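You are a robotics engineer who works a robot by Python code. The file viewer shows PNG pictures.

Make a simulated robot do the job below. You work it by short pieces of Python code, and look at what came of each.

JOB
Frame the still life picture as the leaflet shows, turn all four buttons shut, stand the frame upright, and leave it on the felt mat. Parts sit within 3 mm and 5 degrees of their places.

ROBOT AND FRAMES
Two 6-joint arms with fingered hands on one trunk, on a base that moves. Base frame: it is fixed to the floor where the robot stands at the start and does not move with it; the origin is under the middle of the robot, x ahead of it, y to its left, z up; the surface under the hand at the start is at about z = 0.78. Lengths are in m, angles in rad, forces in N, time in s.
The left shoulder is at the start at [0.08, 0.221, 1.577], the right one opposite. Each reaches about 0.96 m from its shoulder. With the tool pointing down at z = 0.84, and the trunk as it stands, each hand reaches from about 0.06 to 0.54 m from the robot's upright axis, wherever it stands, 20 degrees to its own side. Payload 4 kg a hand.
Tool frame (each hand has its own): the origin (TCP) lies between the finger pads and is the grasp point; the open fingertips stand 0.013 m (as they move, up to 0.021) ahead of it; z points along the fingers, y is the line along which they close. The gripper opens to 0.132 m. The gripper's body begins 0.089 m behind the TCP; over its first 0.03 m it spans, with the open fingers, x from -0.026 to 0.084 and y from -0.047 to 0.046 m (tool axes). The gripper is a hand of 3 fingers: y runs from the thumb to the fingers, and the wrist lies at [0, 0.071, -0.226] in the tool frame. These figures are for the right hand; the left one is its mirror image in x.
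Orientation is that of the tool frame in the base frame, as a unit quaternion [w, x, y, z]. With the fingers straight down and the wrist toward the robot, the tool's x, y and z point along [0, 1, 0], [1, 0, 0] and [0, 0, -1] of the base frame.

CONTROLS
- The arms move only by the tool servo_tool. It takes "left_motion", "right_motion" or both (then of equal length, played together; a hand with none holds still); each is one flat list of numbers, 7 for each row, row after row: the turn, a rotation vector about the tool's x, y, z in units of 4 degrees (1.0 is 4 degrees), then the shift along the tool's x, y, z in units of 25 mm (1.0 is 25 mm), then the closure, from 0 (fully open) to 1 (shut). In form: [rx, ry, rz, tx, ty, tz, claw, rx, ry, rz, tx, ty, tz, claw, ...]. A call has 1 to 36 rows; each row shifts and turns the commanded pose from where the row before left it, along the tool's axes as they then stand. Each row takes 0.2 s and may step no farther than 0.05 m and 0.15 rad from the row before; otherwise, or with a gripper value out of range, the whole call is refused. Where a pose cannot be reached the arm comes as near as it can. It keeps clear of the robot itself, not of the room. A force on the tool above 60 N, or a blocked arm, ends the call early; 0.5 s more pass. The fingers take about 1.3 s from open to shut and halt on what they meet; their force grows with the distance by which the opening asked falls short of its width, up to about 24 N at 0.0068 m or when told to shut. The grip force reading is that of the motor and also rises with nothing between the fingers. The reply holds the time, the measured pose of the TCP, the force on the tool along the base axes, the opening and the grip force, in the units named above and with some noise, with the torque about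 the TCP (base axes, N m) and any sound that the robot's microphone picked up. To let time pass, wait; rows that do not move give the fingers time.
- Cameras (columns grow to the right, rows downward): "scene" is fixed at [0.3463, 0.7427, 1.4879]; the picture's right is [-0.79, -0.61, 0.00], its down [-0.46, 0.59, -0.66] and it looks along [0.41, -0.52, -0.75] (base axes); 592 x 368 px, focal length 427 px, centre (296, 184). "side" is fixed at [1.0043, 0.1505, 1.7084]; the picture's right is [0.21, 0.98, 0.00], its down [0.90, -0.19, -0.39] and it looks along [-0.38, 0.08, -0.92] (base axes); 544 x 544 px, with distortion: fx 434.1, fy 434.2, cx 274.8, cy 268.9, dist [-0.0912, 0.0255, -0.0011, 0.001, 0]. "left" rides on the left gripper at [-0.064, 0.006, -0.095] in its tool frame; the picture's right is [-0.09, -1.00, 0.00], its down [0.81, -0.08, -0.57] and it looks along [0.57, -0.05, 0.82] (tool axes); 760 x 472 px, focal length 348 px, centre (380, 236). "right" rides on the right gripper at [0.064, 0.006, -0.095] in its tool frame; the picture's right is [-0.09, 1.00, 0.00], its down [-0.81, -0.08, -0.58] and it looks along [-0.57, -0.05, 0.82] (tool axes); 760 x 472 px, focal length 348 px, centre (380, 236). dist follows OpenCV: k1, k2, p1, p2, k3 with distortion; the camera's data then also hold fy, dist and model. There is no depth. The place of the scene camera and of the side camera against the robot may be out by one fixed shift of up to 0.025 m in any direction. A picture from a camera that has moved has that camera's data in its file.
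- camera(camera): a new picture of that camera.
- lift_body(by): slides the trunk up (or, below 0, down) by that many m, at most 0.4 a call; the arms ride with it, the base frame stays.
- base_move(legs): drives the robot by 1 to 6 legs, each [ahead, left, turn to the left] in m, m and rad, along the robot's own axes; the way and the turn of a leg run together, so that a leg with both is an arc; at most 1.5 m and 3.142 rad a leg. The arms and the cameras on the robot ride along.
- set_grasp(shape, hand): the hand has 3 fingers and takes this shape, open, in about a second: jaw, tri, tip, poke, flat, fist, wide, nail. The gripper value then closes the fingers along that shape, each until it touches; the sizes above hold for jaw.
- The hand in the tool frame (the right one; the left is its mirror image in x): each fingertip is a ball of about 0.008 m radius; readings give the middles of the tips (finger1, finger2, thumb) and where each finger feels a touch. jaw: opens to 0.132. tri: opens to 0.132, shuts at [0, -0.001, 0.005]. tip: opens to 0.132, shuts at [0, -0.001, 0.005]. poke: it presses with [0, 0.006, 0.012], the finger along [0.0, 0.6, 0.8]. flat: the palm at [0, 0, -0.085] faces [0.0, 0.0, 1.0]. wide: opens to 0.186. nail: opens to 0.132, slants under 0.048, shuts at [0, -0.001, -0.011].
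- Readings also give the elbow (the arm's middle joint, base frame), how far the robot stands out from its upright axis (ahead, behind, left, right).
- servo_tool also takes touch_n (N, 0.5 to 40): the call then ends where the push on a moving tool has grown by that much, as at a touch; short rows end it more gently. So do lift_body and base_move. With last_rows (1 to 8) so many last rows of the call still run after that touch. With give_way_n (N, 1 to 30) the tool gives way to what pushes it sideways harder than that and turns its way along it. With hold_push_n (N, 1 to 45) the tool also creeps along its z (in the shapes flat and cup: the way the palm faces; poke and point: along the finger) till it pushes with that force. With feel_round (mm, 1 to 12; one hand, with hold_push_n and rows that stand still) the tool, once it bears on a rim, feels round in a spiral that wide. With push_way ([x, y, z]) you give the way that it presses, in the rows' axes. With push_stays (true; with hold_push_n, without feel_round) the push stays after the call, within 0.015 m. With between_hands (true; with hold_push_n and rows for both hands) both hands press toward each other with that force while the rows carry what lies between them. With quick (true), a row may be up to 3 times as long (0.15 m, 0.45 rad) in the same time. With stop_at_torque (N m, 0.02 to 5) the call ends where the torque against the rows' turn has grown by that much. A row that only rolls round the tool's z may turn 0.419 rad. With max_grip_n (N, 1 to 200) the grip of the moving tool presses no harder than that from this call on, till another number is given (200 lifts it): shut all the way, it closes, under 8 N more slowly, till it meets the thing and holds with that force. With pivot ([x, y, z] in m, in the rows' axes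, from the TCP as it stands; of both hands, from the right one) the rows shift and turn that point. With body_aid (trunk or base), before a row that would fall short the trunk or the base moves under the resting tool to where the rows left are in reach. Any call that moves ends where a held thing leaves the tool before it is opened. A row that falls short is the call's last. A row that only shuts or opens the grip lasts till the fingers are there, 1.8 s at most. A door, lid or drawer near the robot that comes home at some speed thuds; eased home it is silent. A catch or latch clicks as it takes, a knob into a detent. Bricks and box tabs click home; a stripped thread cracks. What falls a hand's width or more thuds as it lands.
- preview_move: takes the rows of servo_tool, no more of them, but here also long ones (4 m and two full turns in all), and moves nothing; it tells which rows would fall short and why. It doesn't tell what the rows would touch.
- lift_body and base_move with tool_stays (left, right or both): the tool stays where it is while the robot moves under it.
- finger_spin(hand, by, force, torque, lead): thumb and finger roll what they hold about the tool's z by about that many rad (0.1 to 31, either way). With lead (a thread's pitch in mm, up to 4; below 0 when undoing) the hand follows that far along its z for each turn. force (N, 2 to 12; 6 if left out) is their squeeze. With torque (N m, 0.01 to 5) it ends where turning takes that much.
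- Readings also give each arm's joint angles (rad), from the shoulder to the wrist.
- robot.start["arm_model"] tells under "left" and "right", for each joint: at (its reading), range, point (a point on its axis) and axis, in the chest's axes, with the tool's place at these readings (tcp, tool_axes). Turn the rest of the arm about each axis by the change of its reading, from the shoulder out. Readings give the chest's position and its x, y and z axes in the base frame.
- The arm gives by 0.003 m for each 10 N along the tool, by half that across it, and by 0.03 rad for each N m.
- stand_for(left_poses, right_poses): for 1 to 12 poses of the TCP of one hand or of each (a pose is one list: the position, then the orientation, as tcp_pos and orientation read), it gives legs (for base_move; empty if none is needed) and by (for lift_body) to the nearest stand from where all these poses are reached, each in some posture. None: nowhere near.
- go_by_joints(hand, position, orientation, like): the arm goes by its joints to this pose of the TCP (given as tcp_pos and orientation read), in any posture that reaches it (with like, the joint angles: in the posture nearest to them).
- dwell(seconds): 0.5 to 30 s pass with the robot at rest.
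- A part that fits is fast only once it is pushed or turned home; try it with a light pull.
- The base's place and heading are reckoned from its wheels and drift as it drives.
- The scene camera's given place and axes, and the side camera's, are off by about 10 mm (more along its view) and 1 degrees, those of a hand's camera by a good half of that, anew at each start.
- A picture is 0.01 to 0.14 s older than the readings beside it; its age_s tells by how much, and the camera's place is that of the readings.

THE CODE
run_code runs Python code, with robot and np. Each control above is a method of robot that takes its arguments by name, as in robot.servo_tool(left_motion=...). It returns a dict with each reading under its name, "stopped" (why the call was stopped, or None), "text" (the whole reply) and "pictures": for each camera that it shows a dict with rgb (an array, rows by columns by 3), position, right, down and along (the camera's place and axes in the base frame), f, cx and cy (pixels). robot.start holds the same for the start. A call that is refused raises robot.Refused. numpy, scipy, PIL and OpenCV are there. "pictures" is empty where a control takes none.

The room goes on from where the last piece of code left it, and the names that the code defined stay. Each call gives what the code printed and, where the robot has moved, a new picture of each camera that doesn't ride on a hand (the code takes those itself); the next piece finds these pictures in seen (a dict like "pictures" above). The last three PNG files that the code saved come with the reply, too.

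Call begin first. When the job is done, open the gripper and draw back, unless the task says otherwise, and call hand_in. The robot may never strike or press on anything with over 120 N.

Request:
begin()

```text
The code runs in /workdir/runs/start0.
clock: 0.0
left_tcp_pos: [0.7292, 0.2209, 1.0791]
left_orientation: [0.175, 0.685, 0.685, 0.175]
left_contact_force: [0.5, 0.3, -0.5]
left_ft_torque: [0.0, -0.02, -0.02]
left_finger_gap: 0.1319
left_grasp_force: 0.0
left_shape: jaw
left_fingertips: [[-0.0123, 0.0741, 0.005], [0.0125, 0.0736, 0.0054], [0.0004, -0.0746, 0.0033]]
left_joint angles: [0.0, 0.637, 0.0, 1.089, 0.0, -1.922, 0.0]
left_elbow: [0.3336, 0.2218, 1.2999]
right_tcp_pos: [0.6745, -0.1162, 1.0769]
right_orientation: [0.0, 0.707, 0.707, -0.001]
right_contact_force: [0.5, -0.2, 0.2]
right_ft_torque: [0.01, -0.01, 0.01]
right_finger_gap: 0.1319
right_grasp_force: 0.0
right_shape: jaw
right_fingertips: [[0.0122, 0.0742, 0.0047], [-0.0113, 0.074, 0.0047], [-0.0008, -0.0758, 0.0034]]
right_joint angles: [-0.157, 1.056, 0.0, 0.269, 0.112, -2.014, 0.169]
right_elbow: [0.4207, -0.1674, 1.4229]
trunk travel left (down, up): [-0.83, 0.01]
robot x, y, heading: [0.0022, -0.0001, 0.002]
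stands out: [0.807, 0.29, 0.293, 0.302]
chest position: [0.0061, 0.0013, 1.5778]
chest axes: [[1.0, 0.0, -0.0039], [0.0, 1.0, -0.0003], [0.0039, 0.0003, 1.0]]
at 0 s; pictures: scene, side
```

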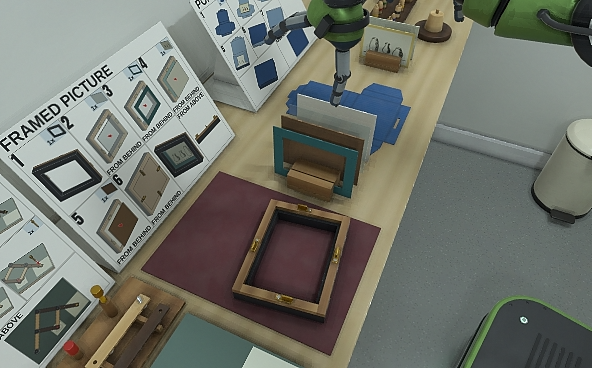

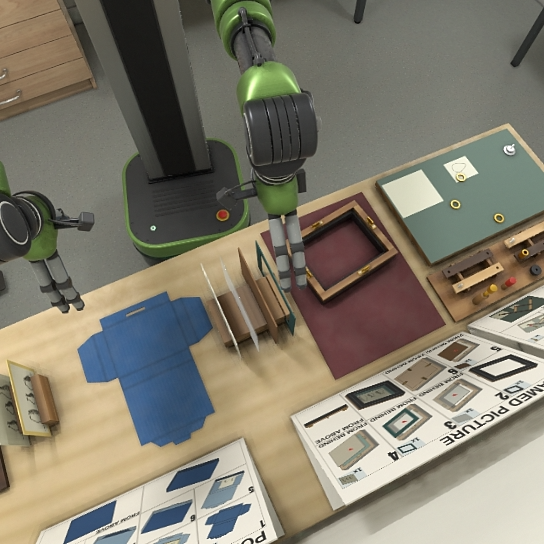

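```python
from PIL import Image
import cv2, json
print(robot.start.keys())
print({k:v for k,v in robot.start.items() if k not in ('pictures','text')})
def save(p,name,scale=1,crop=None):
    a=p['rgb'] if isinstance(p,dict) else p
    if crop: a=a[crop[1]:crop[3],crop[0]:crop[2]]
    im=Image.fromarray(np.ascontiguousarray(a)); im=im.resize((int(im.width*scale),int(im.height*scale)),Image.LANCZOS); im.save(name)
L=robot.camera(camera='left'); R=robot.camera(camera='right')
print(L['text'])
print({k:v for k,v in L['pictures']['left'].items() if k!='rgb'})
save(L['pictures']['left'],'l.png',1.5);save(R['pictures']['right'],'r.png',1.5)
save(robot.start['pictures']['scene'],'s.png',2.5)
```

```text
dict_keys(['stopped', 'text', 'clock', 'left_tcp_pos', 'left_orientation', 'left_contact_force', 'left_ft_torque', 'left_finger_gap', 'left_grasp_force', 'left_shape', 'left_fingertips', 'left_joint angles', 'left_elbow', 'right_tcp_pos', 'right_orientation', 'right_contact_force', 'right_ft_torque', 'right_finger_gap', 'right_grasp_force', 'right_shape', 'right_fingertips', 'right_joint angles', 'right_elbow', 'trunk travel left (down, up)', 'robot x, y, heading', 'stands out', 'chest position', 'chest axes', 'pictures', 'arm_model'])
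{'stopped': None, 'clock': 0.0, 'left_tcp_pos': [0.7292, 0.2209, 1.0791], 'left_orientation': [0.175, 0.685, 0.685, 0.175], 'left_contact_force': [0.5, 0.3, -0.5], 'left_ft_torque': [0.0, -0.02, -0.02], 'left_finger_gap': 0.1319, 'left_grasp_force': 0.0, 'left_shape': 'jaw', 'left_fingertips': [[-0.0123, 0.0741, 0.005], [0.0125, 0.0736, 0.0054], [0.0004, -0.0746, 0.0033]], 'left_joint angles': [0.0, 0.637, 0.0, 1.089, 0.0, -1.922, 0.0], 'left_elbow': [0.3336, 0.2218, 1.2999], 'right_tcp_pos': [0.6745, -0.1162, 1.0769], 'right_orientation': [0.0, 0.707, 0.707, -0.001], 'right_contact_force': [0.5, -0.2, 0.2], 'right_ft_torque': [0.01, -0.01, 0.01], 'right_finger_gap': 0.1319, 'right_grasp_force': 0.0, 'right_shape': 'jaw', 'right_fingertips': [[0.0122, 0.0742, 0.0047], [-0.0113, 0.074, 0.0047], [-0.0008, -0.0758, 0.0034]], 'right_joint angles': [-0.157, 1.056, 0.0, 0.269, 0.112, -2.014, 0.169], 'right_elbow': [0.4207, -0.1674, 1.4229], 'trunk travel left (down, up)': [-0.83, 0.01], 'robot x, y, heading': [0.0022, -0.0001, 0.002], 'stands out': [0.807, 0.29, 0.293, 0.302], 'chest position': [0.0061, 0.0013, 1.5778], 'chest axes': [[1.0, 0.0, -0.0039], [0.0, 1.0, -0.0003], [0.0039, 0.0003, 1.0]], 'arm_model': {'left': {'at': [0.0, 0.63774, 0.0, 1.08856, -0.00017, -1.92178, -0.00017], 'range': [[-1.8675, 1.8675], [-1.15192, 2.16421], [0.0, 0.0], [0.03491, 2.56563], [-2.86234, 2.86234], [-2.00713, 2.00713], [-3.00197, 3.00197]], 'point': [[0.0734, 0.2203, 0.1041], [0.0738, 0.2203, 0.0005], [0.1411, 0.2203, -0.0896], [0.3286, 0.2204, -0.2772], [0.4427, 0.2204, -0.2972], [0.6723, 0.2204, -0.2603], [0.659, 0.2204, -0.329]], 'axis': [[-0.0039, -0.0003, 1.0], [0.0, -1.0, -0.0003], [0.0, 0.0, 0.0], [0.0, -1.0, -0.0003], [-0.9873, 0.0001, -0.1589], [0.0, -1.0, -0.0004], [0.1902, -0.0004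, 0.9817]], 'slides': [False, False, False, False, False, False, False], 'tcp': [0.72, 0.2205, -0.4919], 'tool_axes': [[0.0001, 1.0, 0.0004], [0.8743, -0.0003, 0.4854], [0.4854, 0.0003, -0.8743]]}, 'right': {'at': [-0.15691, 1.05645, 0.0, 0.2693, 0.11118, -2.01341, 0.1686], 'range': [[-1.8675, 1.8675], [-1.15192, 2.16421], [0.0, 0.0], [0.03491, 2.56563], [-2.86234, 2.86234], [-2.00713, 2.00713], [-3.00197, 3.00197]], 'point': [[0.0734, -0.2214, 0.104], [0.0738, -0.2213, 0.0004], [0.1707, -0.206, -0.0546], [0.4153, -0.1673, -0.1497], [0.5113, -0.1522, -0.2127], [0.7344, -0.1169, -0.2682], [0.6897, -0.1169, -0.3221]], 'axis': [[0.0039, 0.0003, -1.0], [0.1563, -0.9877, 0.0003], [0.0, 0.0, 0.0], [0.1563, -0.9877, 0.0003], [0.9592, 0.1517, -0.2387], [0.1292, -0.9858, -0.1074], [-0.6382, 0.0002, -0.7699]], 'slides': [False, False, False, False, False, False, False], 'tcp': [0.665, -0.1168, -0.4942], 'tool_axes': [[0.0, 1.0, 0.0002], [1.0, 0.0, 0.006], [0.006, 0.0002, -1.0]]}}}
taken
{'position': array([0.6864, 0.1578, 1.165 ]), 'right': array([-0.8746, -0.0943, -0.4755]), 'down': array([-0.3428,  0.814 ,  0.469 ]), 'along': array([ 0.3427,  0.5732, -0.7443]), 'f': 348.3, 'cx': 380.0, 'cy': 236.0, 'age_s': 0.031}
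at 0 s; pictures: l.png, r.png, s.png
```

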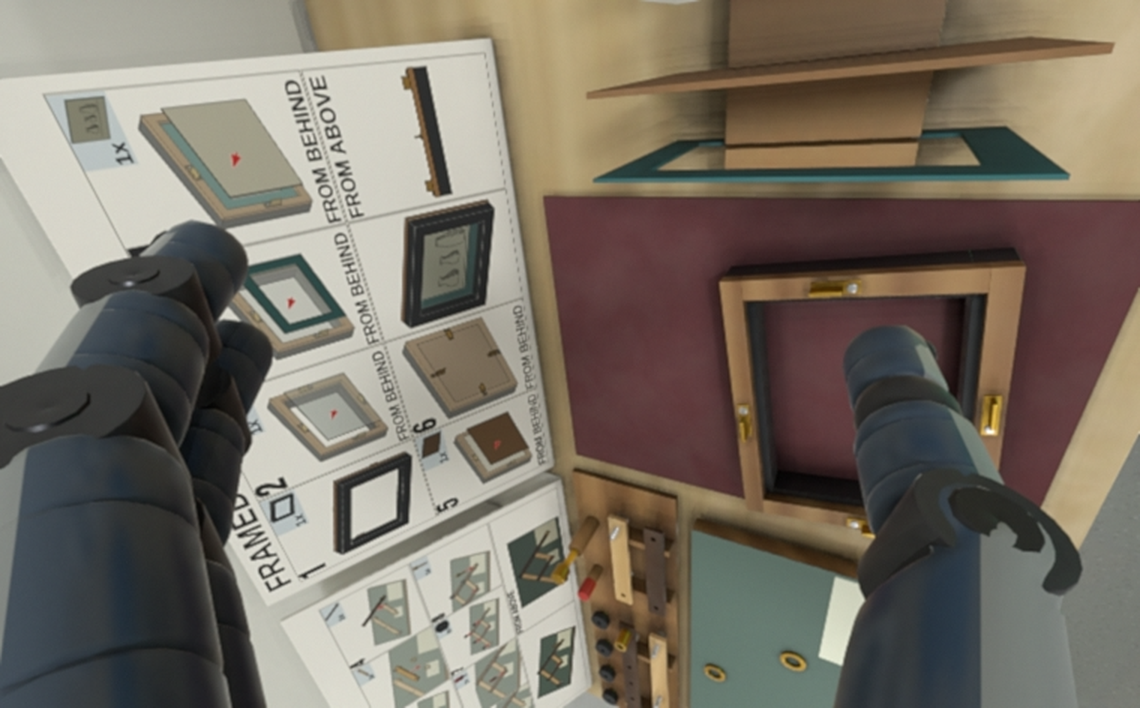

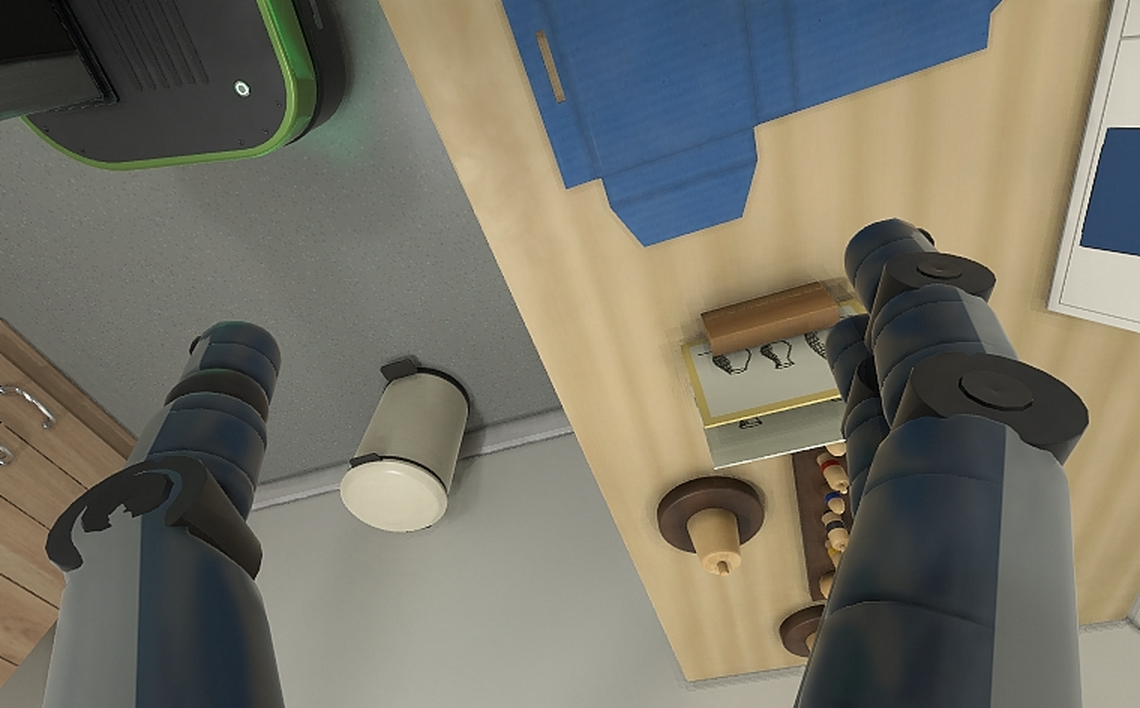

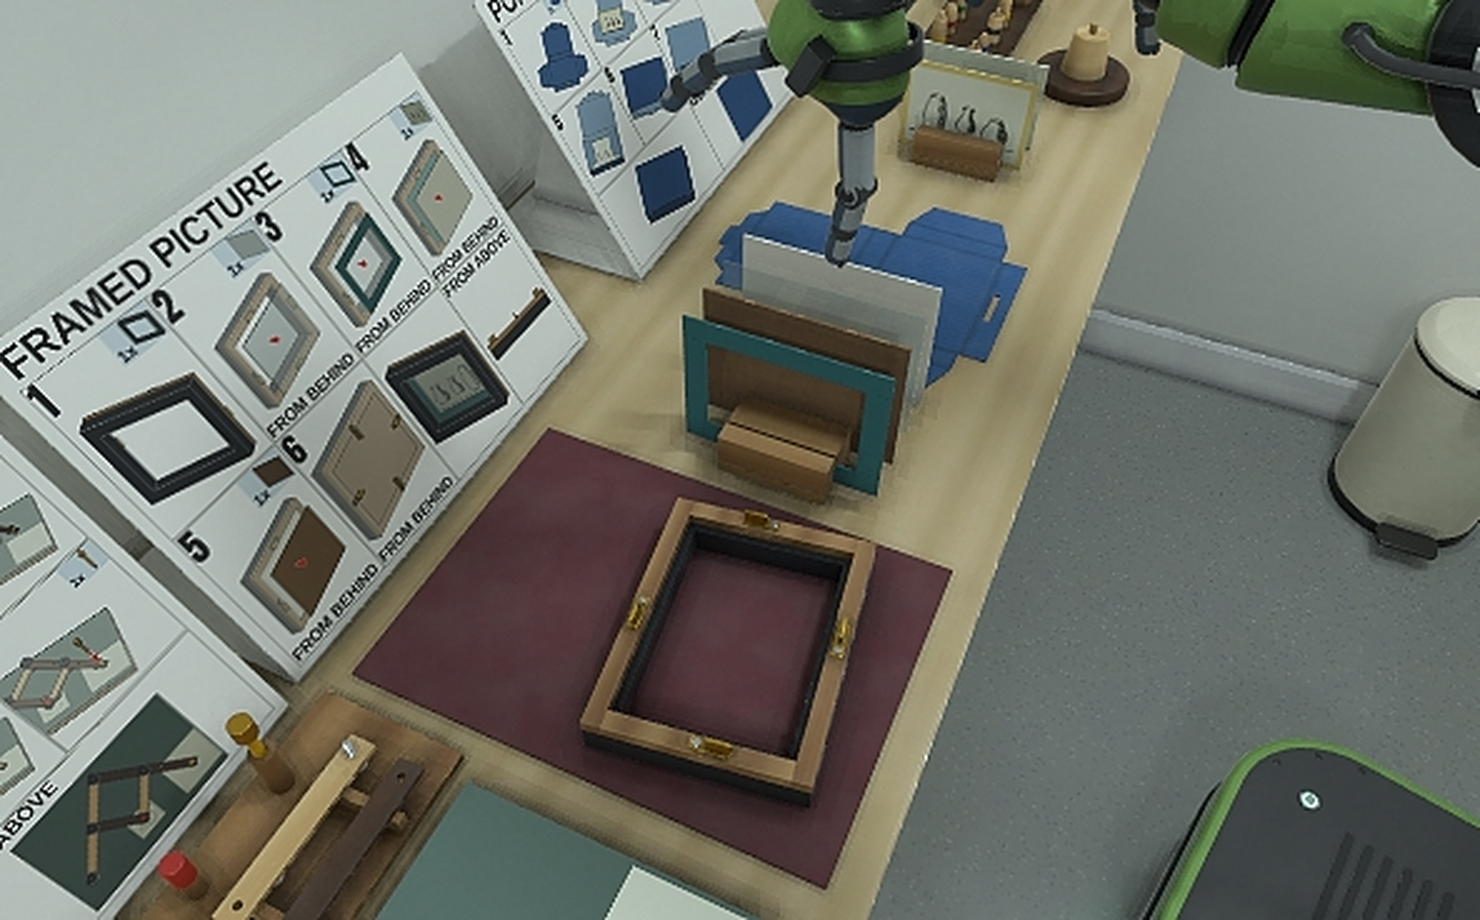

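```python
from scipy.spatial.transform import Rotation as Rot
P0=robot.start['pictures']
for k,p in P0.items(): print(k,{a:b for a,b in p.items() if a!='rgb'})
def ray(p,u,v):
    if 'dist' in p and p['dist'] is not None:
        K=np.array([[p['f'],0,p['cx']],[0,p.get('fy',p['f']),p['cy']],[0,0,1.]])
        x,y=cv2.undistortPoints(np.array([[[u,v]]],float),K,np.array(p['dist'],float))[0,0]
    else:
        x=(u-p['cx'])/p['f']; y=(v-p['cy'])/p['f']
    d=np.array(p['along'])+x*np.array(p['right'])+y*np.array(p['down'])
    return d/np.linalg.norm(d)
def hit(p,u,v,z):
    d=ray(p,u,v); o=np.array(p['position']); return o+d*(z-o[2])/d[2]
def proj(p,X):
    X=np.atleast_2d(X)-np.array(p['position'])
    c=np.stack([X@p['right'],X@p['down'],X@p['along']],1)
    if 'dist' in p and p['dist'] is not None:
        K=np.array([[p['f'],0,p['cx']],[0,p.get('fy',p['f']),p['cy']],[0,0,1.]])
        return cv2.projectPoints(c,np.zeros(3),np.zeros(3),K,np.array(p['dist'],float))[0][:,0]
    return np.stack([p['cx']+p['f']*c[:,0]/c[:,2],p['cy']+p['f']*c[:,1]/c[:,2]],1)
def tri(obs):
    A=np.zeros((3,3));b=np.zeros(3)
    for p,u,v in obs:
        d=ray(p,u,v);M=np.eye(3)-np.outer(d,d);A+=M;b+=M@np.array(p['position'])
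    X=np.linalg.solve(A,b)
    return X,[np.round(proj(p,X)[0]-[u,v],1) for p,u,v in obs]
save(P0['side'],'a.png',4,(170,170,470,400))
save(P0['side'],'b.png',4,(270,320,544,520))
sc=P0['scene']
for n,(u,v) in dict(m1=(549,429),m2=(951,571),m3=(827,888),m4=(354,675)).items(): print(n,hit(sc,u/2.5,v/2.5,0.78).round(3))
for n,(u,v) in dict(f1=(679,498),f2=(875,542),f3=(811,793),f4=(582,727)).items(): print(n,hit(sc,u/2.5,v/2.5,0.805).round(3))
```

```text
scene {'position': array([0.3463, 0.7427, 1.4879]), 'right': array([-0.7891, -0.6143,  0.    ]), 'down': array([-0.4609,  0.5919, -0.6612]), 'along': array([ 0.4062, -0.5217, -0.7502]), 'f': 426.7, 'cx': 296.0, 'cy': 184.0, 'age_s': 0.039}
right {'position': array([ 0.6799, -0.0526,  1.172 ]), 'right': array([ 0.9957, -0.0923, -0.001 ]), 'down': array([-0.0749, -0.8146,  0.5751]), 'along': array([-0.054 , -0.5726, -0.8181]), 'f': 348.3, 'cx': 380.0, 'cy': 236.0, 'age_s': 0.047}
left {'position': array([0.6864, 0.1578, 1.165 ]), 'right': array([-0.8746, -0.0943, -0.4755]), 'down': array([-0.3428,  0.814 ,  0.469 ]), 'along': array([ 0.3427,  0.5732, -0.7443]), 'f': 348.3, 'cx': 380.0, 'cy': 236.0, 'age_s': 0.031}
side {'position': array([1.0043, 0.1505, 1.7084]), 'right': array([0.2069, 0.9784, 0.    ]), 'down': array([ 0.9   , -0.1903, -0.3922]), 'along': array([-0.3837,  0.0811, -0.9199]), 'f': 434.1, 'cx': 274.8, 'cy': 268.9, 'fy': 434.2, 'dist': array([-0.0912,  0.0255, -0.0011,  0.001 ,  0.    ]), 'model': 'radial', 'age_s': 0.028}
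m1 [0.889 0.327 0.78 ]
m2 [0.521 0.24  0.78 ]
m3 [0.456 0.51  0.78 ]
m4 [0.826 0.598 0.78 ]
f1 [0.73  0.332 0.805]
f2 [0.577 0.27  0.805]
f3 [0.496 0.473 0.805]
f4 [0.65  0.532 0.805]
at 0 s; pictures: a.png, b.png
```

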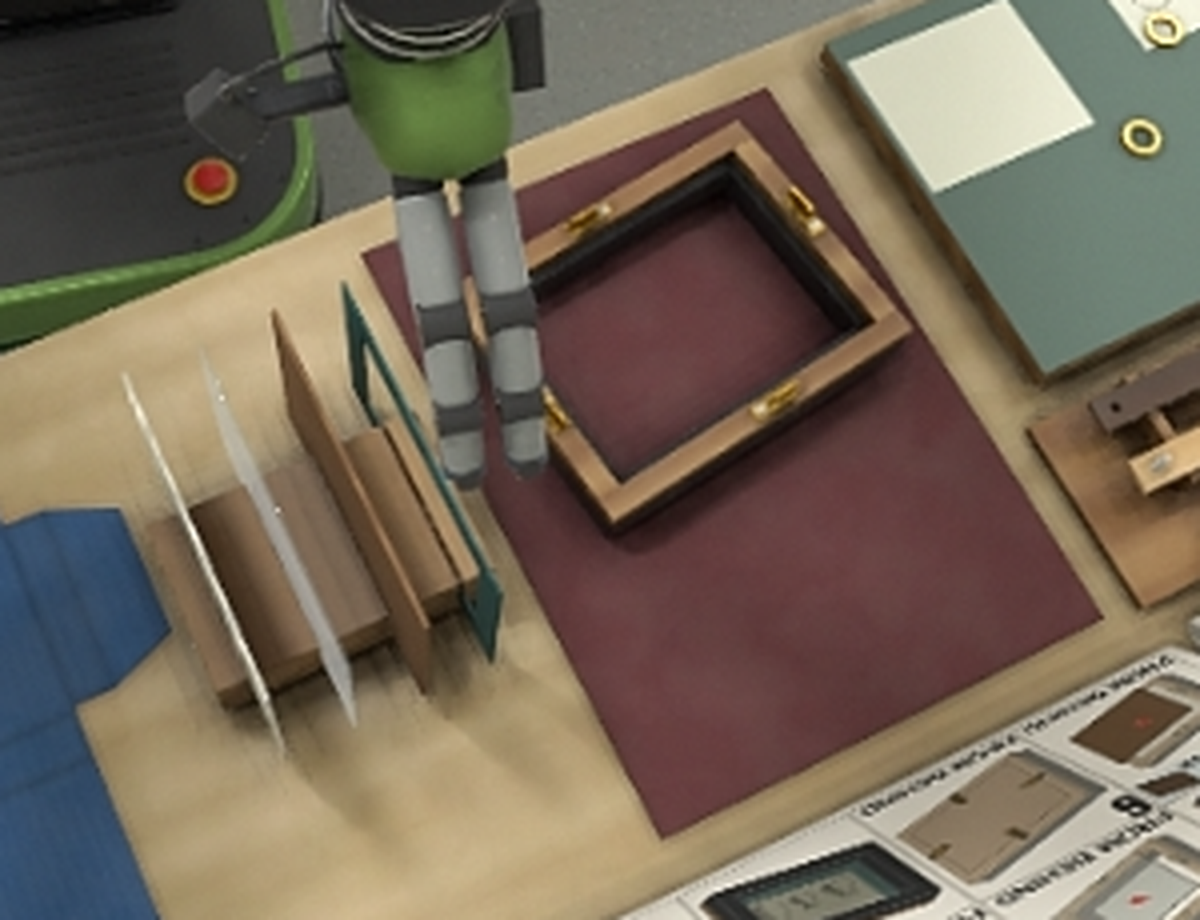

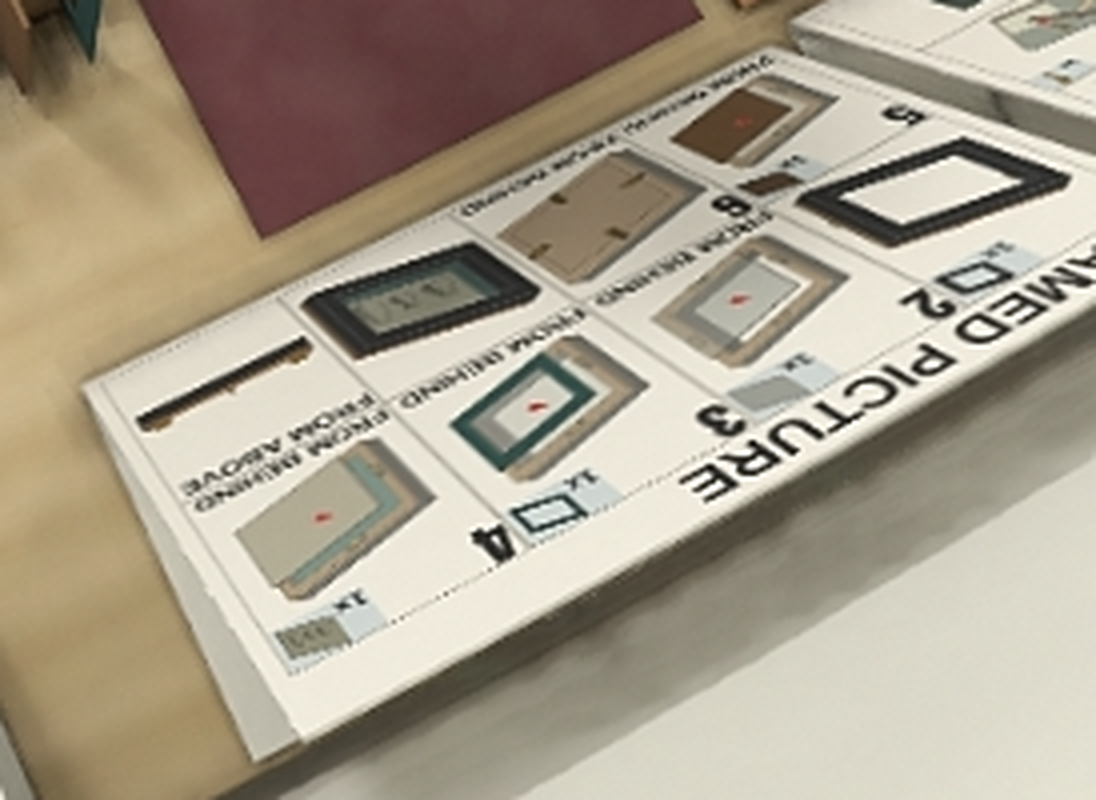

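```python
from scipy.optimize import least_squares
ST={'r':robot.start}
def upd(r):
    if 'left_tcp_pos' in r: ST['r']=r
    return r
def q2R(q): return Rot.from_quat([q[1],q[2],q[3],q[0]]).as_matrix()
def R2q(R):
    q=Rot.from_matrix(R).as_quat(); return [float(q[3]),float(q[0]),float(q[1]),float(q[2])]
def pose(h):
    r=ST['r']; return np.array(r[h+'_tcp_pos']),q2R(r[h+'_orientation'])
def nrm(v): v=np.array(v,float); return v/np.linalg.norm(v)
def Rzy(z,y):
    z=nrm(z); y=np.array(y,float); y=nrm(y-z*(y@z)); return np.stack([np.cross(y,z),y,z],1)
def Rz(a): return Rot.from_euler('z',a,degrees=True).as_matrix()
def Rax(ax,a): return Rot.from_rotvec(nrm(ax)*np.radians(a)).as_matrix()
AM=robot.start['arm_model']
def fk_chest(h,q):
    m=AM[h]; R=np.eye(3); t=np.zeros(3); pts=[]
    for i in range(7):
        ax=np.array(m['axis'][i]); p=np.array(m['point'][i])
        pts.append(R@p+t)
        if np.linalg.norm(ax)<0.5: continue
        Ri=Rot.from_rotvec(nrm(ax)*(q[i]-m['at'][i])).as_matrix()
        t=R@(p-Ri@p)+t; R=R@Ri
    return R@np.array(m['tcp'])+t, R@np.array(m['tool_axes']).T, np.array(pts)
def chest():
    r=ST['r']; return np.array(r['chest position']),np.array(r['chest axes']).T
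def fk(h,q,ch=None):
    c,C=ch or chest(); p,R,pts=fk_chest(h,q); return C@p+c,C@R,pts@C.T+c
IDX=[0,1,3,4,5,6]
def ik(h,p,R,q0=None,ch=None):
    rg=np.array(AM[h]['range'])[IDX]
    if q0 is None: q0=ST['r'][h+'_joint angles']
    def full(x): q=np.zeros(7); q[IDX]=x; return q
    def f(x):
        a,B,_=fk(h,full(x),ch); return np.r_[(a-p),0.2*Rot.from_matrix(B@R.T).as_rotvec()]
    s=least_squares(f,np.clip(np.array(q0)[IDX],rg[:,0]+1e-3,rg[:,1]-1e-3),bounds=(rg[:,0],rg[:,1]),max_nfev=60)
    return full(s.x),np.linalg.norm(s.fun)
def iks(h,p,R,ch=None,n=12):
    out=[];rs=np.random.RandomState(0);rg=np.array(AM[h]['range'])
    for i in range(n):
        q0=None if i==0 else rs.uniform(rg[:,0],rg[:,1])*0.8
        q,e=ik(h,p,R,q0,ch)
        if e<1e-3 and not any(np.abs(q-o).max()<0.05 for o in out): out.append(q)
    return out
for h in ('left','right'):
    a,B,pts=fk(h,robot.start[h+'_joint angles']); print(a.round(4),pose(h)[0],np.round(Rot.from_matrix(B@pose(h)[1].T).as_rotvec(),4)); print(pts.round(3))
# table frame
ang=13.5
U=Rz(ang)@[1,0,0]; V=Rz(ang)@[0,1,0]; Z=np.array([0,0,1.])
Lp=P0['left']; sd=P0['side']
print(tri([(sc,587/2.5,342/2.5),(Lp,492/1.5,38/1.5),(sd,270+80/4,320+385/4)]))
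print(tri([(sc,402/2.5,54/2.5),(sd,270+303/4,320+742/4)]))
print(tri([(sc,297/2.5,680/2.5),(sd,270+778/4,320+46/4)]))
print('mat corner',tri([(sc,549/2.5,429/2.5),(Lp,544/1.5,196/1.5),(sd,170+663/4,170+838/4)]))
print('teal far top',tri([(sc,683/2.5,316/2.5),(Lp,594/1.5,180/1.5),(sd,170+501/4,170+592/4)]))
print('teal near top',tri([(sc,896/2.5,378/2.5),(Lp,1069/1.5,177/1.5),(sd,170+345/4,170+282/4)]))
print('brown far top',tri([(sc,704/2.5,289/2.5),(Lp,587/1.5,95/1.5),(sd,170+430/4,170+625/4)]))
print('brown near top',tri([(sc,910/2.5,349/2.5),(Lp,1113/1.5,47/1.5),(sd,170+275/4,170+311/4)]))
print('frame',tri([(sc,679/2.5,498/2.5),(Lp,720/1.5,281/1.5),(sd,170+612/4,170+522/4)]))
```

```text
[0.7239 0.2216 1.0827] [0.7292 0.2209 1.0791] [-0.     -0.0021  0.    ]
[[0.08  0.222 1.682]
 [0.08  0.222 1.578]
 [0.147 0.222 1.488]
 [0.333 0.222 1.299]
 [0.447 0.222 1.279]
 [0.677 0.222 1.315]
 [0.664 0.222 1.246]]
[ 0.6687 -0.1155  1.0807] [ 0.6745 -0.1162  1.0769] [ 0.0016 -0.0021 -0.0004]
[[ 0.08  -0.22   1.682]
 [ 0.08  -0.22   1.578]
 [ 0.177 -0.205  1.523]
 [ 0.421 -0.166  1.426]
 [ 0.516 -0.151  1.363]
 [ 0.739 -0.116  1.306]
 [ 0.694 -0.116  1.253]]
(array([0.95405618, 0.20047146, 0.77108502]), [array([ 2.6, -3.6]), array([8.8, 5. ]), array([3.5, 4.2])])
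(array([1.10011278, 0.23636532, 1.03335904]), [array([2.3, 0.1]), array([3.2, 1.7])])
(array([0.8553631 , 0.62221648, 0.77499305]), [array([ 3.4, -0.3]), array([2.7, 0.8])])
mat corner (array([0.90003991, 0.31155114, 0.76986184]), [array([ 2.1, -3. ]), array([7. , 3.3]), array([3. , 3.8])])
teal far top (array([0.79021024, 0.24041819, 0.91615865]), [array([ 2.4, -3.1]), array([9.6, 5.5]), array([2.7, 4.4])])
teal near top (array([0.61211514, 0.19808441, 0.91401018]), [array([ 2.3, -1.1]), array([8.2, 5.7]), array([1.6, 3.7])])
brown far top (array([0.79876594, 0.20312814, 0.91649265]), [array([ 2.2, -3.2]), array([10.5,  7.7]), array([2.1, 4.3])])
brown near top (array([0.62119795, 0.16018683, 0.91272169]), [array([ 3. , -1.5]), array([7.1, 8.3]), array([1.6, 4.1])])
frame (array([0.7319059 , 0.32332641, 0.80272781]), [array([ 2. , -2.2]), array([7.1, 2.1]), array([3.1, 3.5])])
at 0 s; pictures: none, as the robot has not moved
```

```python
CAM={}
for h in ('left','right'):
    p,R=pose(h); c=P0[h]
    CAM[h]=(R.T@(c['position']-p), R.T@np.stack([c['right'],c['down'],c['along']],1))
    print(h,CAM[h][0].round(4),CAM[h][1].T.round(3))
def campose(h,cp,target,right):
    a=nrm(np.array(target)-cp); r=np.array(right,float); r=nrm(r-a*(r@a)); C=np.stack([r,np.cross(a,r),a],1)
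    R=C@np.linalg.inv(CAM[h][1]); R=Rot.from_matrix(R).as_matrix(); return np.array(cp)-R@CAM[h][0],R
CL={'left':0.0,'right':0.0}
def rows_between(p0,R0,p1,R1,c0,c1,n=None,step=0.03,astep=0.1):
    rv=Rot.from_matrix(R0.T@R1).as_rotvec()
    if n is None: n=max(1,int(np.ceil(max(np.linalg.norm(p1-p0)/step,np.linalg.norm(rv)/astep))))
    rows=[];R=R0.copy()
    for i in range(n):
        rows.append(list(rv/n/np.radians(4))+list(R.T@(p1-p0)/n/0.025)+[c0+(c1-c0)*(i+1)/n])
        R=R@Rot.from_rotvec(rv/n).as_matrix()
    return rows
def flat(rows): return [float(x) for r in rows for x in r]
def brief(r,h):
    print(h,'t',r['clock'],'p',r[h+'_tcp_pos'],'F',r[h+'_contact_force'],'T',r[h+'_ft_torque'],'gap',r[h+'_finger_gap'],'grip',r[h+'_grasp_force'],'stopped',r['stopped'])
    ex=[l for l in r['text'].split('\n') if not any(l.startswith(s) for s in ('clock','left_','right_','trunk travel','robot x','stands out','chest'))]
    ex+=[l for l in r['text'].split('\n') if l.startswith(h+'_') and l.split(':')[0] not in robot.start]
    if ex: print('   ',' | '.join(ex))
ctr=np.array([0.98,0.43,0.905]); nl=-0.866*U+0.5*Z
for name,rt in (('up',-V),('r90',-Z),('r45',-V-Z),('l90',Z)):
  for d,zz in ((0.28,0),(0.28,0.08)):
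    p,R=campose('left',ctr+d*nl+zz*Z,ctr,rt)
    print(name,p.round(3),R.T.round(2).tolist(),[q.round(2) for q in iks('left',p,R,n=5)])
```

```text
left [-0.0631  0.0036 -0.0959] [[-0.094 -0.996 -0.002]
 [ 0.814 -0.076 -0.576]
 [ 0.573 -0.056  0.817]]
right [ 0.0635  0.0053 -0.0952] [[-0.092  0.996 -0.   ]
 [-0.815 -0.076 -0.574]
 [-0.571 -0.053  0.819]]
up [0.842 0.399 0.991] [[0.06, 0.11, -0.99], [-0.24, 0.97, 0.09], [0.97, 0.23, 0.09]] []
up [0.829 0.396 1.051] [[-0.14, 0.06, -0.99], [-0.22, 0.97, 0.09], [0.96, 0.23, -0.12]] []
r90 [0.843 0.393 0.99 ] [[0.34, 0.92, -0.2], [0.45, 0.03, 0.89], [0.82, -0.39, -0.41]] []
r90 [0.829 0.39  1.05 ] [[0.28, 0.91, -0.32], [0.63, 0.07, 0.78], [0.72, -0.42, -0.55]] []
r45 [0.843 0.397 0.991] [[0.07, 0.64, -0.77], [0.13, 0.75, 0.64], [0.99, -0.15, -0.03]] []
r45 [0.83  0.394 1.051] [[-0.11, 0.55, -0.83], [0.21, 0.83, 0.52], [0.97, -0.12, -0.21]] []
l90 [0.839 0.4   0.985] [[0.63, -0.69, -0.37], [-0.55, -0.05, -0.83], [0.55, 0.73, -0.41]] []
l90 [0.824 0.396 1.046] [[0.54, -0.71, -0.46], [-0.71, -0.09, -0.7], [0.45, 0.7, -0.55]] []
at 0 s; pictures: none, as the robot has not moved
```

```python
r=upd(robot.base_move(legs=[[0.056,0.189,0],[0,0,0.2336]])); print(r['text'])
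r=upd(robot.lift_body(by=-0.17,tool_stays='both')); print(r['text'])
```

```text
clock: 3.3
left_tcp_pos: [0.7061, 0.5787, 1.0792]
left_orientation: [0.151, 0.596, 0.765, 0.194]
left_contact_force: [-0.5, -0.4, 0.5]
left_ft_torque: [0.0, 0.01, 0.01]
left_finger_gap: 0.1319
left_grasp_force: 0.1
left_shape: jaw
left_fingertips: [[-0.0123, 0.0741, 0.005], [0.0125, 0.0736, 0.0054], [0.0004, -0.0746, 0.0033]]
left_joint angles: [0.0, 0.639, 0.0, 1.089, 0.0, -1.925, 0.0]
left_elbow: [0.3233, 0.48, 1.2993]
right_tcp_pos: [0.734, 0.2373, 1.077]
right_orientation: [-0.001, 0.615, 0.788, -0.002]
right_contact_force: [0.4, -0.8, 0.5]
right_ft_torque: [0.04, -0.01, -0.02]
right_finger_gap: 0.1319
right_grasp_force: 0.1
right_shape: jaw
right_fingertips: [[0.0122, 0.0742, 0.0047], [-0.0113, 0.074, 0.0047], [-0.0008, -0.0758, 0.0034]]
right_joint angles: [-0.157, 1.061, 0.0, 0.26, 0.112, -2.011, 0.169]
right_elbow: [0.5062, 0.128, 1.4272]
trunk travel left (down, up): [-0.829, 0.011]
robot x, y, heading: [0.0549, 0.1889, 0.252]
stands out: [0.807, 0.29, 0.292, 0.303]
chest position: [0.0591, 0.1872, 1.5753]
chest axes: [[0.9696, 0.2449, -0.0038], [-0.2449, 0.9696, 0.0003], [0.0037, 0.0006, 1.0]]
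clock: 4.0
left_tcp_pos: [0.7052, 0.5794, 1.0781]
left_orientation: [0.151, 0.596, 0.765, 0.194]
left_contact_force: [-0.3, -0.3, 0.6]
left_ft_torque: [0.01, 0.02, -0.01]
left_finger_gap: 0.1319
left_grasp_force: 0.0
left_shape: jaw
left_fingertips: [[-0.0123, 0.0741, 0.005], [0.0125, 0.0736, 0.0054], [0.0004, -0.0746, 0.0033]]
left_joint angles: [0.0, 0.639, 0.0, 1.098, 0.0, -1.932, 0.0]
left_elbow: [0.321, 0.4824, 1.2949]
right_tcp_pos: [0.7364, 0.2403, 1.0771]
right_orientation: [-0.001, 0.615, 0.788, -0.002]
right_contact_force: [1.1, -0.2, -0.1]
right_ft_torque: [-0.04, 0.0, -0.01]
right_finger_gap: 0.1319
right_grasp_force: 0.0
right_shape: jaw
right_fingertips: [[0.0122, 0.0742, 0.0047], [-0.0113, 0.074, 0.0047], [-0.0008, -0.0758, 0.0034]]
right_joint angles: [-0.157, 1.07, 0.0, 0.251, 0.112, -2.011, 0.169]
right_elbow: [0.5035, 0.1287, 1.4264]
right hand out of reach, approached as far as the arm can: row 1
trunk travel left (down, up): [-0.825, 0.015]
robot x, y, heading: [0.0549, 0.1889, 0.252]
stands out: [0.807, 0.29, 0.293, 0.303]
chest position: [0.0593, 0.1872, 1.5731]
chest axes: [[0.9695, 0.245, -0.0039], [-0.245, 0.9695, -0.0002], [0.0037, 0.0011, 1.0]]
at 4 s; pictures: scene, side
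```

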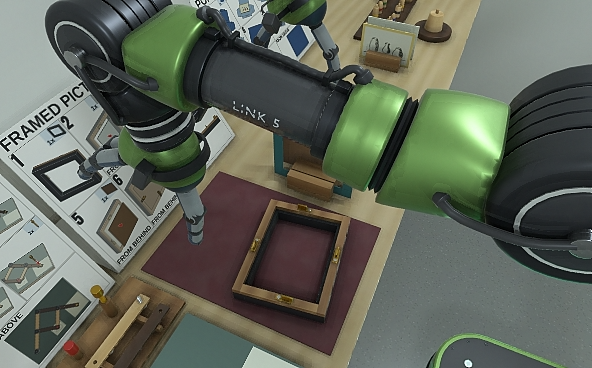

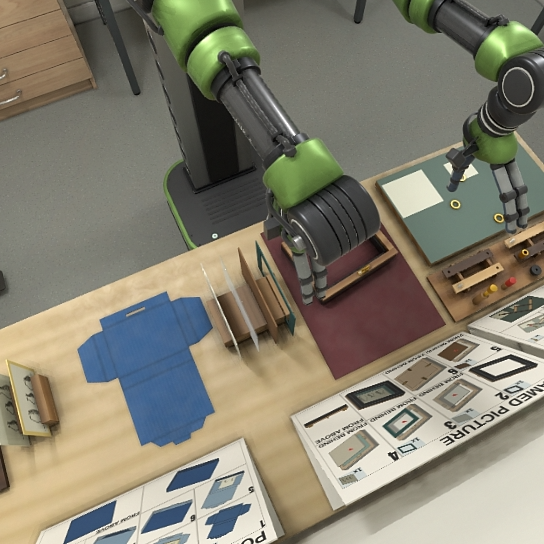

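```python
def checkpath(h,p0,R0,p1,R1,n=8,ch=None,q=None,verbose=False):
    q=np.array(ST['r'][h+'_joint angles']) if q is None else q
    rv=Rot.from_matrix(R0.T@R1).as_rotvec(); worst=0; mx=0; qs=[]
    for i in range(1,n+1):
        t=i/n; q1,e=ik(h,p0+(p1-p0)*t,R0@Rot.from_rotvec(rv*t).as_matrix(),q,ch)
        worst=max(worst,e); mx=max(mx,np.abs(q1-q).max()); q=q1; qs.append(q)
        if verbose: print(q.round(2),round(e,4))
    return worst,mx,q
def mv(h,p=None,R=None,c=None,n=None,step=0.03,astep=0.1,check=True,quiet=False,hold=0,**kw):
    p0,R0=pose(h); p1=p0 if p is None else np.array(p,float); R1=R0 if R is None else R
    c1=CL[h] if c is None else c
    if check:
        w,mx,q=checkpath(h,p0,R0,p1,R1)
        if w>0.004: raise Exception(f'path not feasible {w:.3f} {mx:.2f} {q.round(2)}')
    rows=rows_between(p0,R0,p1,R1,CL[h],c1,n,step,astep)+[[0,0,0,0,0,0,c1]]*hold
    for i in range(0,len(rows),36):
        r=upd(robot.servo_tool(**{h+'_motion':flat(rows[i:i+36])},**kw))
        if r['stopped']: break
    CL[h]=c1
    if not quiet:
        brief(r,h); a,B=pose(h); print('    err mm',((a-p1)*1000).round(1),'deg',np.degrees(Rot.from_matrix(B@R1.T).as_rotvec()).round(2))
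    return r
def W(u,v,z): return u*U+v*V+z*Z
def uvz(p): return np.array([p@U,p@V,p[2]])
def Rpitch(down,yaw=13.5):
    d=Rz(yaw)@[1,0,0]; a=np.radians(down); return Rzy(np.cos(a)*d-np.sin(a)*Z,np.sin(a)*d+np.cos(a)*Z)
mv('right',W(0.70,-0.12,1.15),Rpitch(45))
mv('left',W(0.72,0.39,1.15),Rpitch(40))
r=upd(robot.lift_body(by=-0.17,tool_stays='both')); print(r['text'])
```

```text
Traceback (most recent call last):
  File "code6", line 28, in <module>
    mv('right',W(0.70,-0.12,1.15),Rpitch(45))
    ~~^^^^^^^^^^^^^^^^^^^^^^^^^^^^^^^^^^^^^^^
  File "code6", line 15, in mv
    if w>0.004: raise Exception(f'path not feasible {w:.3f} {mx:.2f} {q.round(2)}')
                ^^^^^^^^^^^^^^^^^^^^^^^^^^^^^^^^^^^^^^^^^^^^^^^^^^^^^^^^^^^^^^^^^^^
Exception: path not feasible 0.091 1.20 [ 0.18  0.17  0.    1.94  0.02 -2.01 -0.16]
at 4 s; pictures: none, as the robot has not moved
```

```python
def findcam(h,cp,target,rolls=range(0,360,30),n=3):
    a=nrm(np.array(target)-cp); r0=nrm(np.cross(a,Z)) if abs(a[2])<0.98 else -V
    out=[]; qc=np.array(ST['r'][h+'_joint angles']); rg=np.array(AM[h]['range'])[IDX]
    for ro in rolls:
        p,R=campose(h,cp,target,Rax(a,ro)@r0)
        for q in iks(h,p,R,n=n):
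            marg=np.minimum(q[IDX]-rg[:,0],rg[:,1]-q[IDX]).min()
            out.append((ro,p,R,q,marg,np.abs(q-qc).max()))
    return out
def showc(out):
    for ro,p,R,q,m,d in out: print(ro,uvz(p).round(3),'z',uvz(R[:,2]).round(2),'y',uvz(R[:,1]).round(2),q.round(2),round(m,2),round(d,2))
showc(findcam('left',ctr+0.28*nl+0.05*Z,ctr))
print()
showc(findcam('right',ctr+0.28*nl+0.05*Z,ctr))
```

```text
at 4 s; pictures: none, as the robot has not moved
```

```python
p,R=campose('left',ctr+0.28*nl+0.05*Z,ctr,-V)
print(uvz(p),R.round(2))
print(ik('left',p,R))
print(ik('left',*pose('left')))
p,R=campose('left',ctr+0.28*nl+0.05*Z,ctr,-Z)
print(ik('left',p,R))
print(np.linalg.det(R),np.linalg.det(CAM['left'][1]))
print(robot.stand_for(left_poses=[list(map(float,p))+R2q(R)]))
```

```text
[0.9033848  0.19188823 1.02704204] [[-0.07 -0.23  0.97]
 [ 0.08  0.97  0.24]
 [-0.99  0.09 -0.05]]
(array([-0.26052026,  0.69069395,  0.        ,  0.21079307,  2.36992296,
       -0.66055628, -1.00596989]), np.float64(0.016958149807900794))
(array([ 2.64381094e-03,  6.57695047e-01,  0.00000000e+00,  1.05385556e+00,
       -7.85887994e-04, -1.91341931e+00, -3.23950978e-03]), np.float64(1.1654351136718515e-10))
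(array([-0.14473793,  0.92750054,  0.        ,  0.21103315,  0.44845465,
       -0.97055015, -0.59020892]), np.float64(0.010351989831482396))
0.9999999999999997 0.9999853664620004
{'stopped': None, 'text': 'legs: [[0.15, 0.0, 0.0]]\nby: -0.1', 'legs': [[0.15, 0.0, 0.0]], 'by': -0.1, 'pictures': {}}
at 4 s; pictures: scene, side
```

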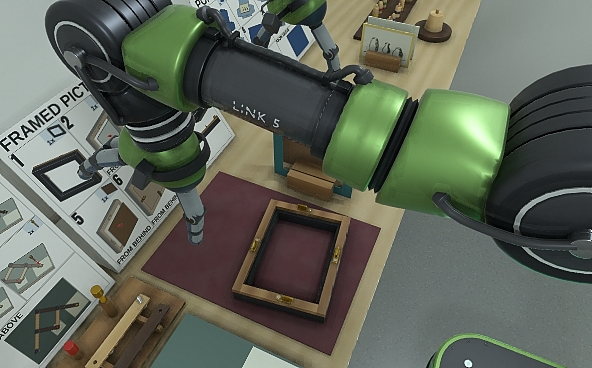

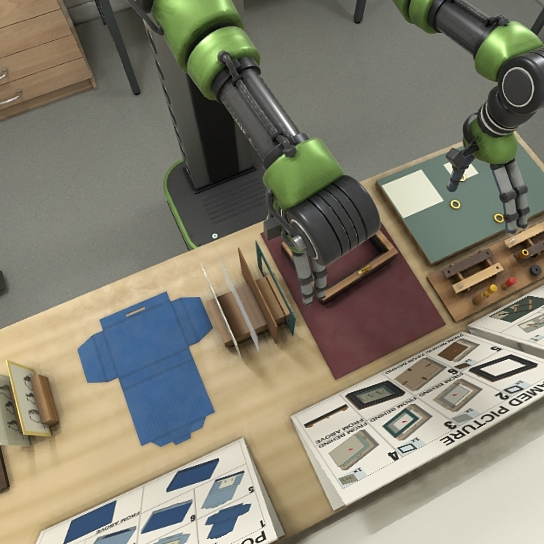

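```python
for h,v in (('right',-0.15),('left',0.39)):
    print(checkpath(h,*pose(h),W(0.78,v,1.22),Rpitch(15)))
mv('right',W(0.78,-0.15,1.22),Rpitch(15))
mv('left',W(0.78,0.39,1.22),Rpitch(15))
r=upd(robot.lift_body(by=-0.15)); print(r['text'])
showc(findcam('left',ctr+0.28*nl+0.05*Z,ctr))
```

```text
(np.float64(0.04673065004324082), np.float64(0.854853864338659), array([ 0.25030232,  0.16429357,  0.        ,  1.9271631 ,  0.13625654,
       -1.49481902, -0.20702524]))
(np.float64(1.635746584523357e-08), np.float64(0.15440932032617405), array([-1.04595777e-02,  1.48252362e-01,  0.00000000e+00,  1.94767678e+00,
        8.82857331e-04, -1.48534992e+00, -1.24517104e-03]))
Traceback (most recent call last):
  File "code9", line 4, in <module>
    mv('right',W(0.78,-0.15,1.22),Rpitch(15))
    ~~^^^^^^^^^^^^^^^^^^^^^^^^^^^^^^^^^^^^^^^
  File "code6", line 15, in mv
    if w>0.004: raise Exception(f'path not feasible {w:.3f} {mx:.2f} {q.round(2)}')
                ^^^^^^^^^^^^^^^^^^^^^^^^^^^^^^^^^^^^^^^^^^^^^^^^^^^^^^^^^^^^^^^^^^^
Exception: path not feasible 0.047 0.85 [ 0.25  0.16  0.    1.93  0.14 -1.49 -0.21]
at 4 s; pictures: none, as the robot has not moved
```

```python
def jpath(h,q1,q0=None,n=10):
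    q0=np.array(ST['r'][h+'_joint angles']) if q0 is None else q0
    return np.array([uvz(fk(h,q0+(q1-q0)*t)[0]) for t in np.linspace(0,1,n)])
def gj(h,p,R,q=None,quiet=False):
    if q is None:
        qc=np.array(ST['r'][h+'_joint angles']); s=iks(h,p,R,n=6); q=min(s,key=lambda a:np.abs(a-qc).sum())
    r=upd(robot.go_by_joints(hand=h,position=[float(x) for x in p],orientation=R2q(R),like=[float(x) for x in q]))
    if not quiet:
        brief(r,h); a,B=pose(h); print('    err mm',((a-p)*1000).round(1),'deg',np.degrees(Rot.from_matrix(B@R.T).as_rotvec()).round(2),r[h+'_joint angles'])
    return r
q=np.array([0.25,0.164,0,1.927,0.136,-1.495,-0.207]); jp=jpath('right',q); print(jp.round(2))
assert jp[:,2].min()>1.05
gj('right',W(0.78,-0.15,1.22),Rpitch(15),q)
mv('left',W(0.78,0.39,1.22),Rpitch(15))
r=upd(robot.lift_body(by=-0.15)); print(r['text'])
showc(findcam('left',ctr+0.28*nl+0.05*Z,ctr))
```

```text
[[ 0.77  0.06  1.08]
 [ 0.8   0.04  1.07]
 [ 0.82  0.02  1.06]
 [ 0.84 -0.01  1.06]
 [ 0.85 -0.03  1.07]
 [ 0.85 -0.06  1.09]
 [ 0.85 -0.08  1.11]
 [ 0.83 -0.11  1.14]
 [ 0.81 -0.13  1.18]
 [ 0.78 -0.15  1.22]]
right t 8.3 p [0.7939, 0.0358, 1.2202] F [0.1, 0.9, -0.1] T [-0.03, -0.02, 0.01] gap 0.1319 grip 0.1 stopped None
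    err mm [ 0.4 -0.4  0.2] deg [-0.06  0.08 -0.24] [0.253, 0.157, 0.0, 1.948, 0.134, -1.508, -0.204]
left t 11.4 p [0.6687, 0.5611, 1.2228] F [0.3, 0.4, 0.4] T [-0.01, 0.01, 0.03] gap 0.1319 grip 0.0 stopped None
    left joints allow a turn about the tool's z of: [2.967, -2.967]
    err mm [ 1.3 -0.2  2.8] deg [-0.15 -0.14 -0.21]
clock: 13.7
left_tcp_pos: [0.6672, 0.5611, 1.0748]
left_orientation: [0.379, 0.49, 0.622, 0.478]
left_contact_force: [0.2, -0.8, -0.5]
left_ft_torque: [0.0, -0.03, 0.04]
left_finger_gap: 0.1319
left_grasp_force: 0.1
left_shape: jaw
left_fingertips: [[-0.0123, 0.0741, 0.005], [0.0125, 0.0736, 0.0054], [0.0004, -0.0746, 0.0033]]
left_joint angles: [-0.01, 0.145, 0.0, 1.967, 0.005, -1.496, 0.0]
left_elbow: [0.1645, 0.4416, 1.0571]
right_tcp_pos: [0.7929, 0.036, 1.0706]
right_orientation: [0.378, 0.492, 0.622, 0.477]
right_contact_force: [0.9, 0.3, -0.3]
right_ft_torque: [-0.01, -0.02, -0.04]
right_finger_gap: 0.1319
right_grasp_force: 0.0
right_shape: jaw
right_fingertips: [[0.0122, 0.0742, 0.0047], [-0.0113, 0.074, 0.0047], [-0.0008, -0.0758, 0.0034]]
right_joint angles: [0.253, 0.159, 0.0, 1.944, 0.134, -1.503, -0.204]
right_elbow: [0.2827, -0.0108, 1.0568]
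trunk travel left (down, up): [-0.675, 0.165]
robot x, y, heading: [0.0549, 0.1889, 0.252]
stands out: [0.72, 0.29, 0.293, 0.371]
chest position: [0.0582, 0.188, 1.4231]
chest axes: [[0.9695, 0.245, -0.0027], [-0.245, 0.9695, 0.0003], [0.0027, 0.0004, 1.0]]
0 [0.903 0.192 1.027] z [ 1.    0.   -0.05] y [0.   1.   0.09] [-0.26  0.4   0.    1.14  1.4  -0.45  0.1 ] 1.1 1.4
30 [0.904 0.19  1.028] z [ 0.95 -0.29 -0.11] y [0.3  0.82 0.48] [-0.16  0.46  0.    1.17  1.   -0.91  0.1 ] 1.1 0.99
60 [0.904 0.188 1.027] z [ 0.82 -0.5  -0.28] y [0.51 0.43 0.74] [-0.11  0.59  0.    1.11  0.71 -1.29 -0.09] 0.71 0.86
90 [0.903 0.186 1.026] z [ 0.64 -0.58 -0.5 ] y [ 0.57 -0.08  0.82] [-0.14  0.77  0.    0.97  0.38 -1.54 -0.36] 0.46 1.0
90 [0.903 0.186 1.026] z [ 0.64 -0.58 -0.5 ] y [ 0.57 -0.08  0.82] [-0.14  0.77  0.    0.97 -2.76  1.54  2.78] 0.1 3.04
120 [0.901 0.185 1.025] z [ 0.47 -0.5  -0.73] y [ 0.46 -0.56  0.68] [-0.21  0.94  0.    0.74  0.01 -1.63 -0.65] 0.38 1.22
150 [0.9   0.185 1.023] z [ 0.34 -0.29 -0.9 ] y [ 0.22 -0.9   0.37] [-0.31  1.16  0.    0.35 -0.38 -1.51 -0.87] 0.32 1.62
150 [0.9   0.185 1.023] z [ 0.34 -0.29 -0.9 ] y [ 0.22 -0.9   0.37] [-0.31  1.16  0.    0.35  2.76  1.51  2.27] 0.1 3.01
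270 [0.9   0.193 1.022] z [ 0.64  0.58 -0.51] y [-0.66  0.08 -0.75] [-0.55  0.82  0.    0.52  1.31  0.99  1.46] 0.49 2.49
270 [0.9   0.193 1.022] z [ 0.64  0.58 -0.51] y [-0.66  0.08 -0.75] [-0.55  0.82  0.    0.52 -1.84 -0.99 -1.68] 0.49 1.84
300 [0.901 0.194 1.024] z [ 0.82  0.5  -0.28] y [-0.55  0.56 -0.61] [-0.5   0.59  0.    0.83  1.    0.61  1.29] 0.79 2.11
330 [0.902 0.193 1.026] z [ 0.95  0.29 -0.11] y [-0.31  0.9  -0.31] [-0.4   0.45  0.    1.02  0.08  0.21  1.81] 0.99 1.81
at 14 s; pictures: scene, side
```

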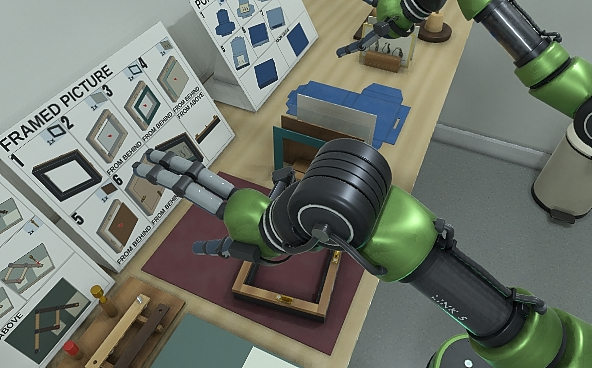

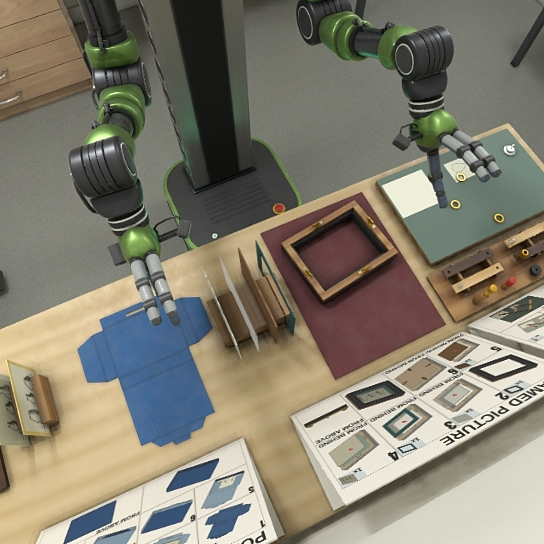

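```python
PICS={}
def cam(h,name=None,scale=1.5,crop=None):
    r=robot.camera(camera=h); p=r['pictures'][h]; p=dict(p)
    if h in ('left','right'): p['tcp']=pose(h); p['hand']=h
    if name:
        PICS[name]=p; save(p,name+'.png',scale,crop)
    return p
upd(robot.set_grasp(shape='wide',hand='left'))
p,R=campose('left',ctr+0.28*nl+0.03*Z,ctr,-V)
mv('left',p,R)
cam('left','leaf0',2);
```

```text
left t 18.1 p [0.8362, 0.3988, 1.0097] F [0.1, 0.6, 1.0] T [0.02, -0.01, -0.01] gap 0.1825 grip 0.1 stopped None
    left joints allow a turn about the tool's z of: [3.491, -0.873]
    err mm [-0.8  0.5 -2.4] deg [ 0.14 -0.18  0.18]
at 18 s; pictures: scene, side, leaf0.png
```

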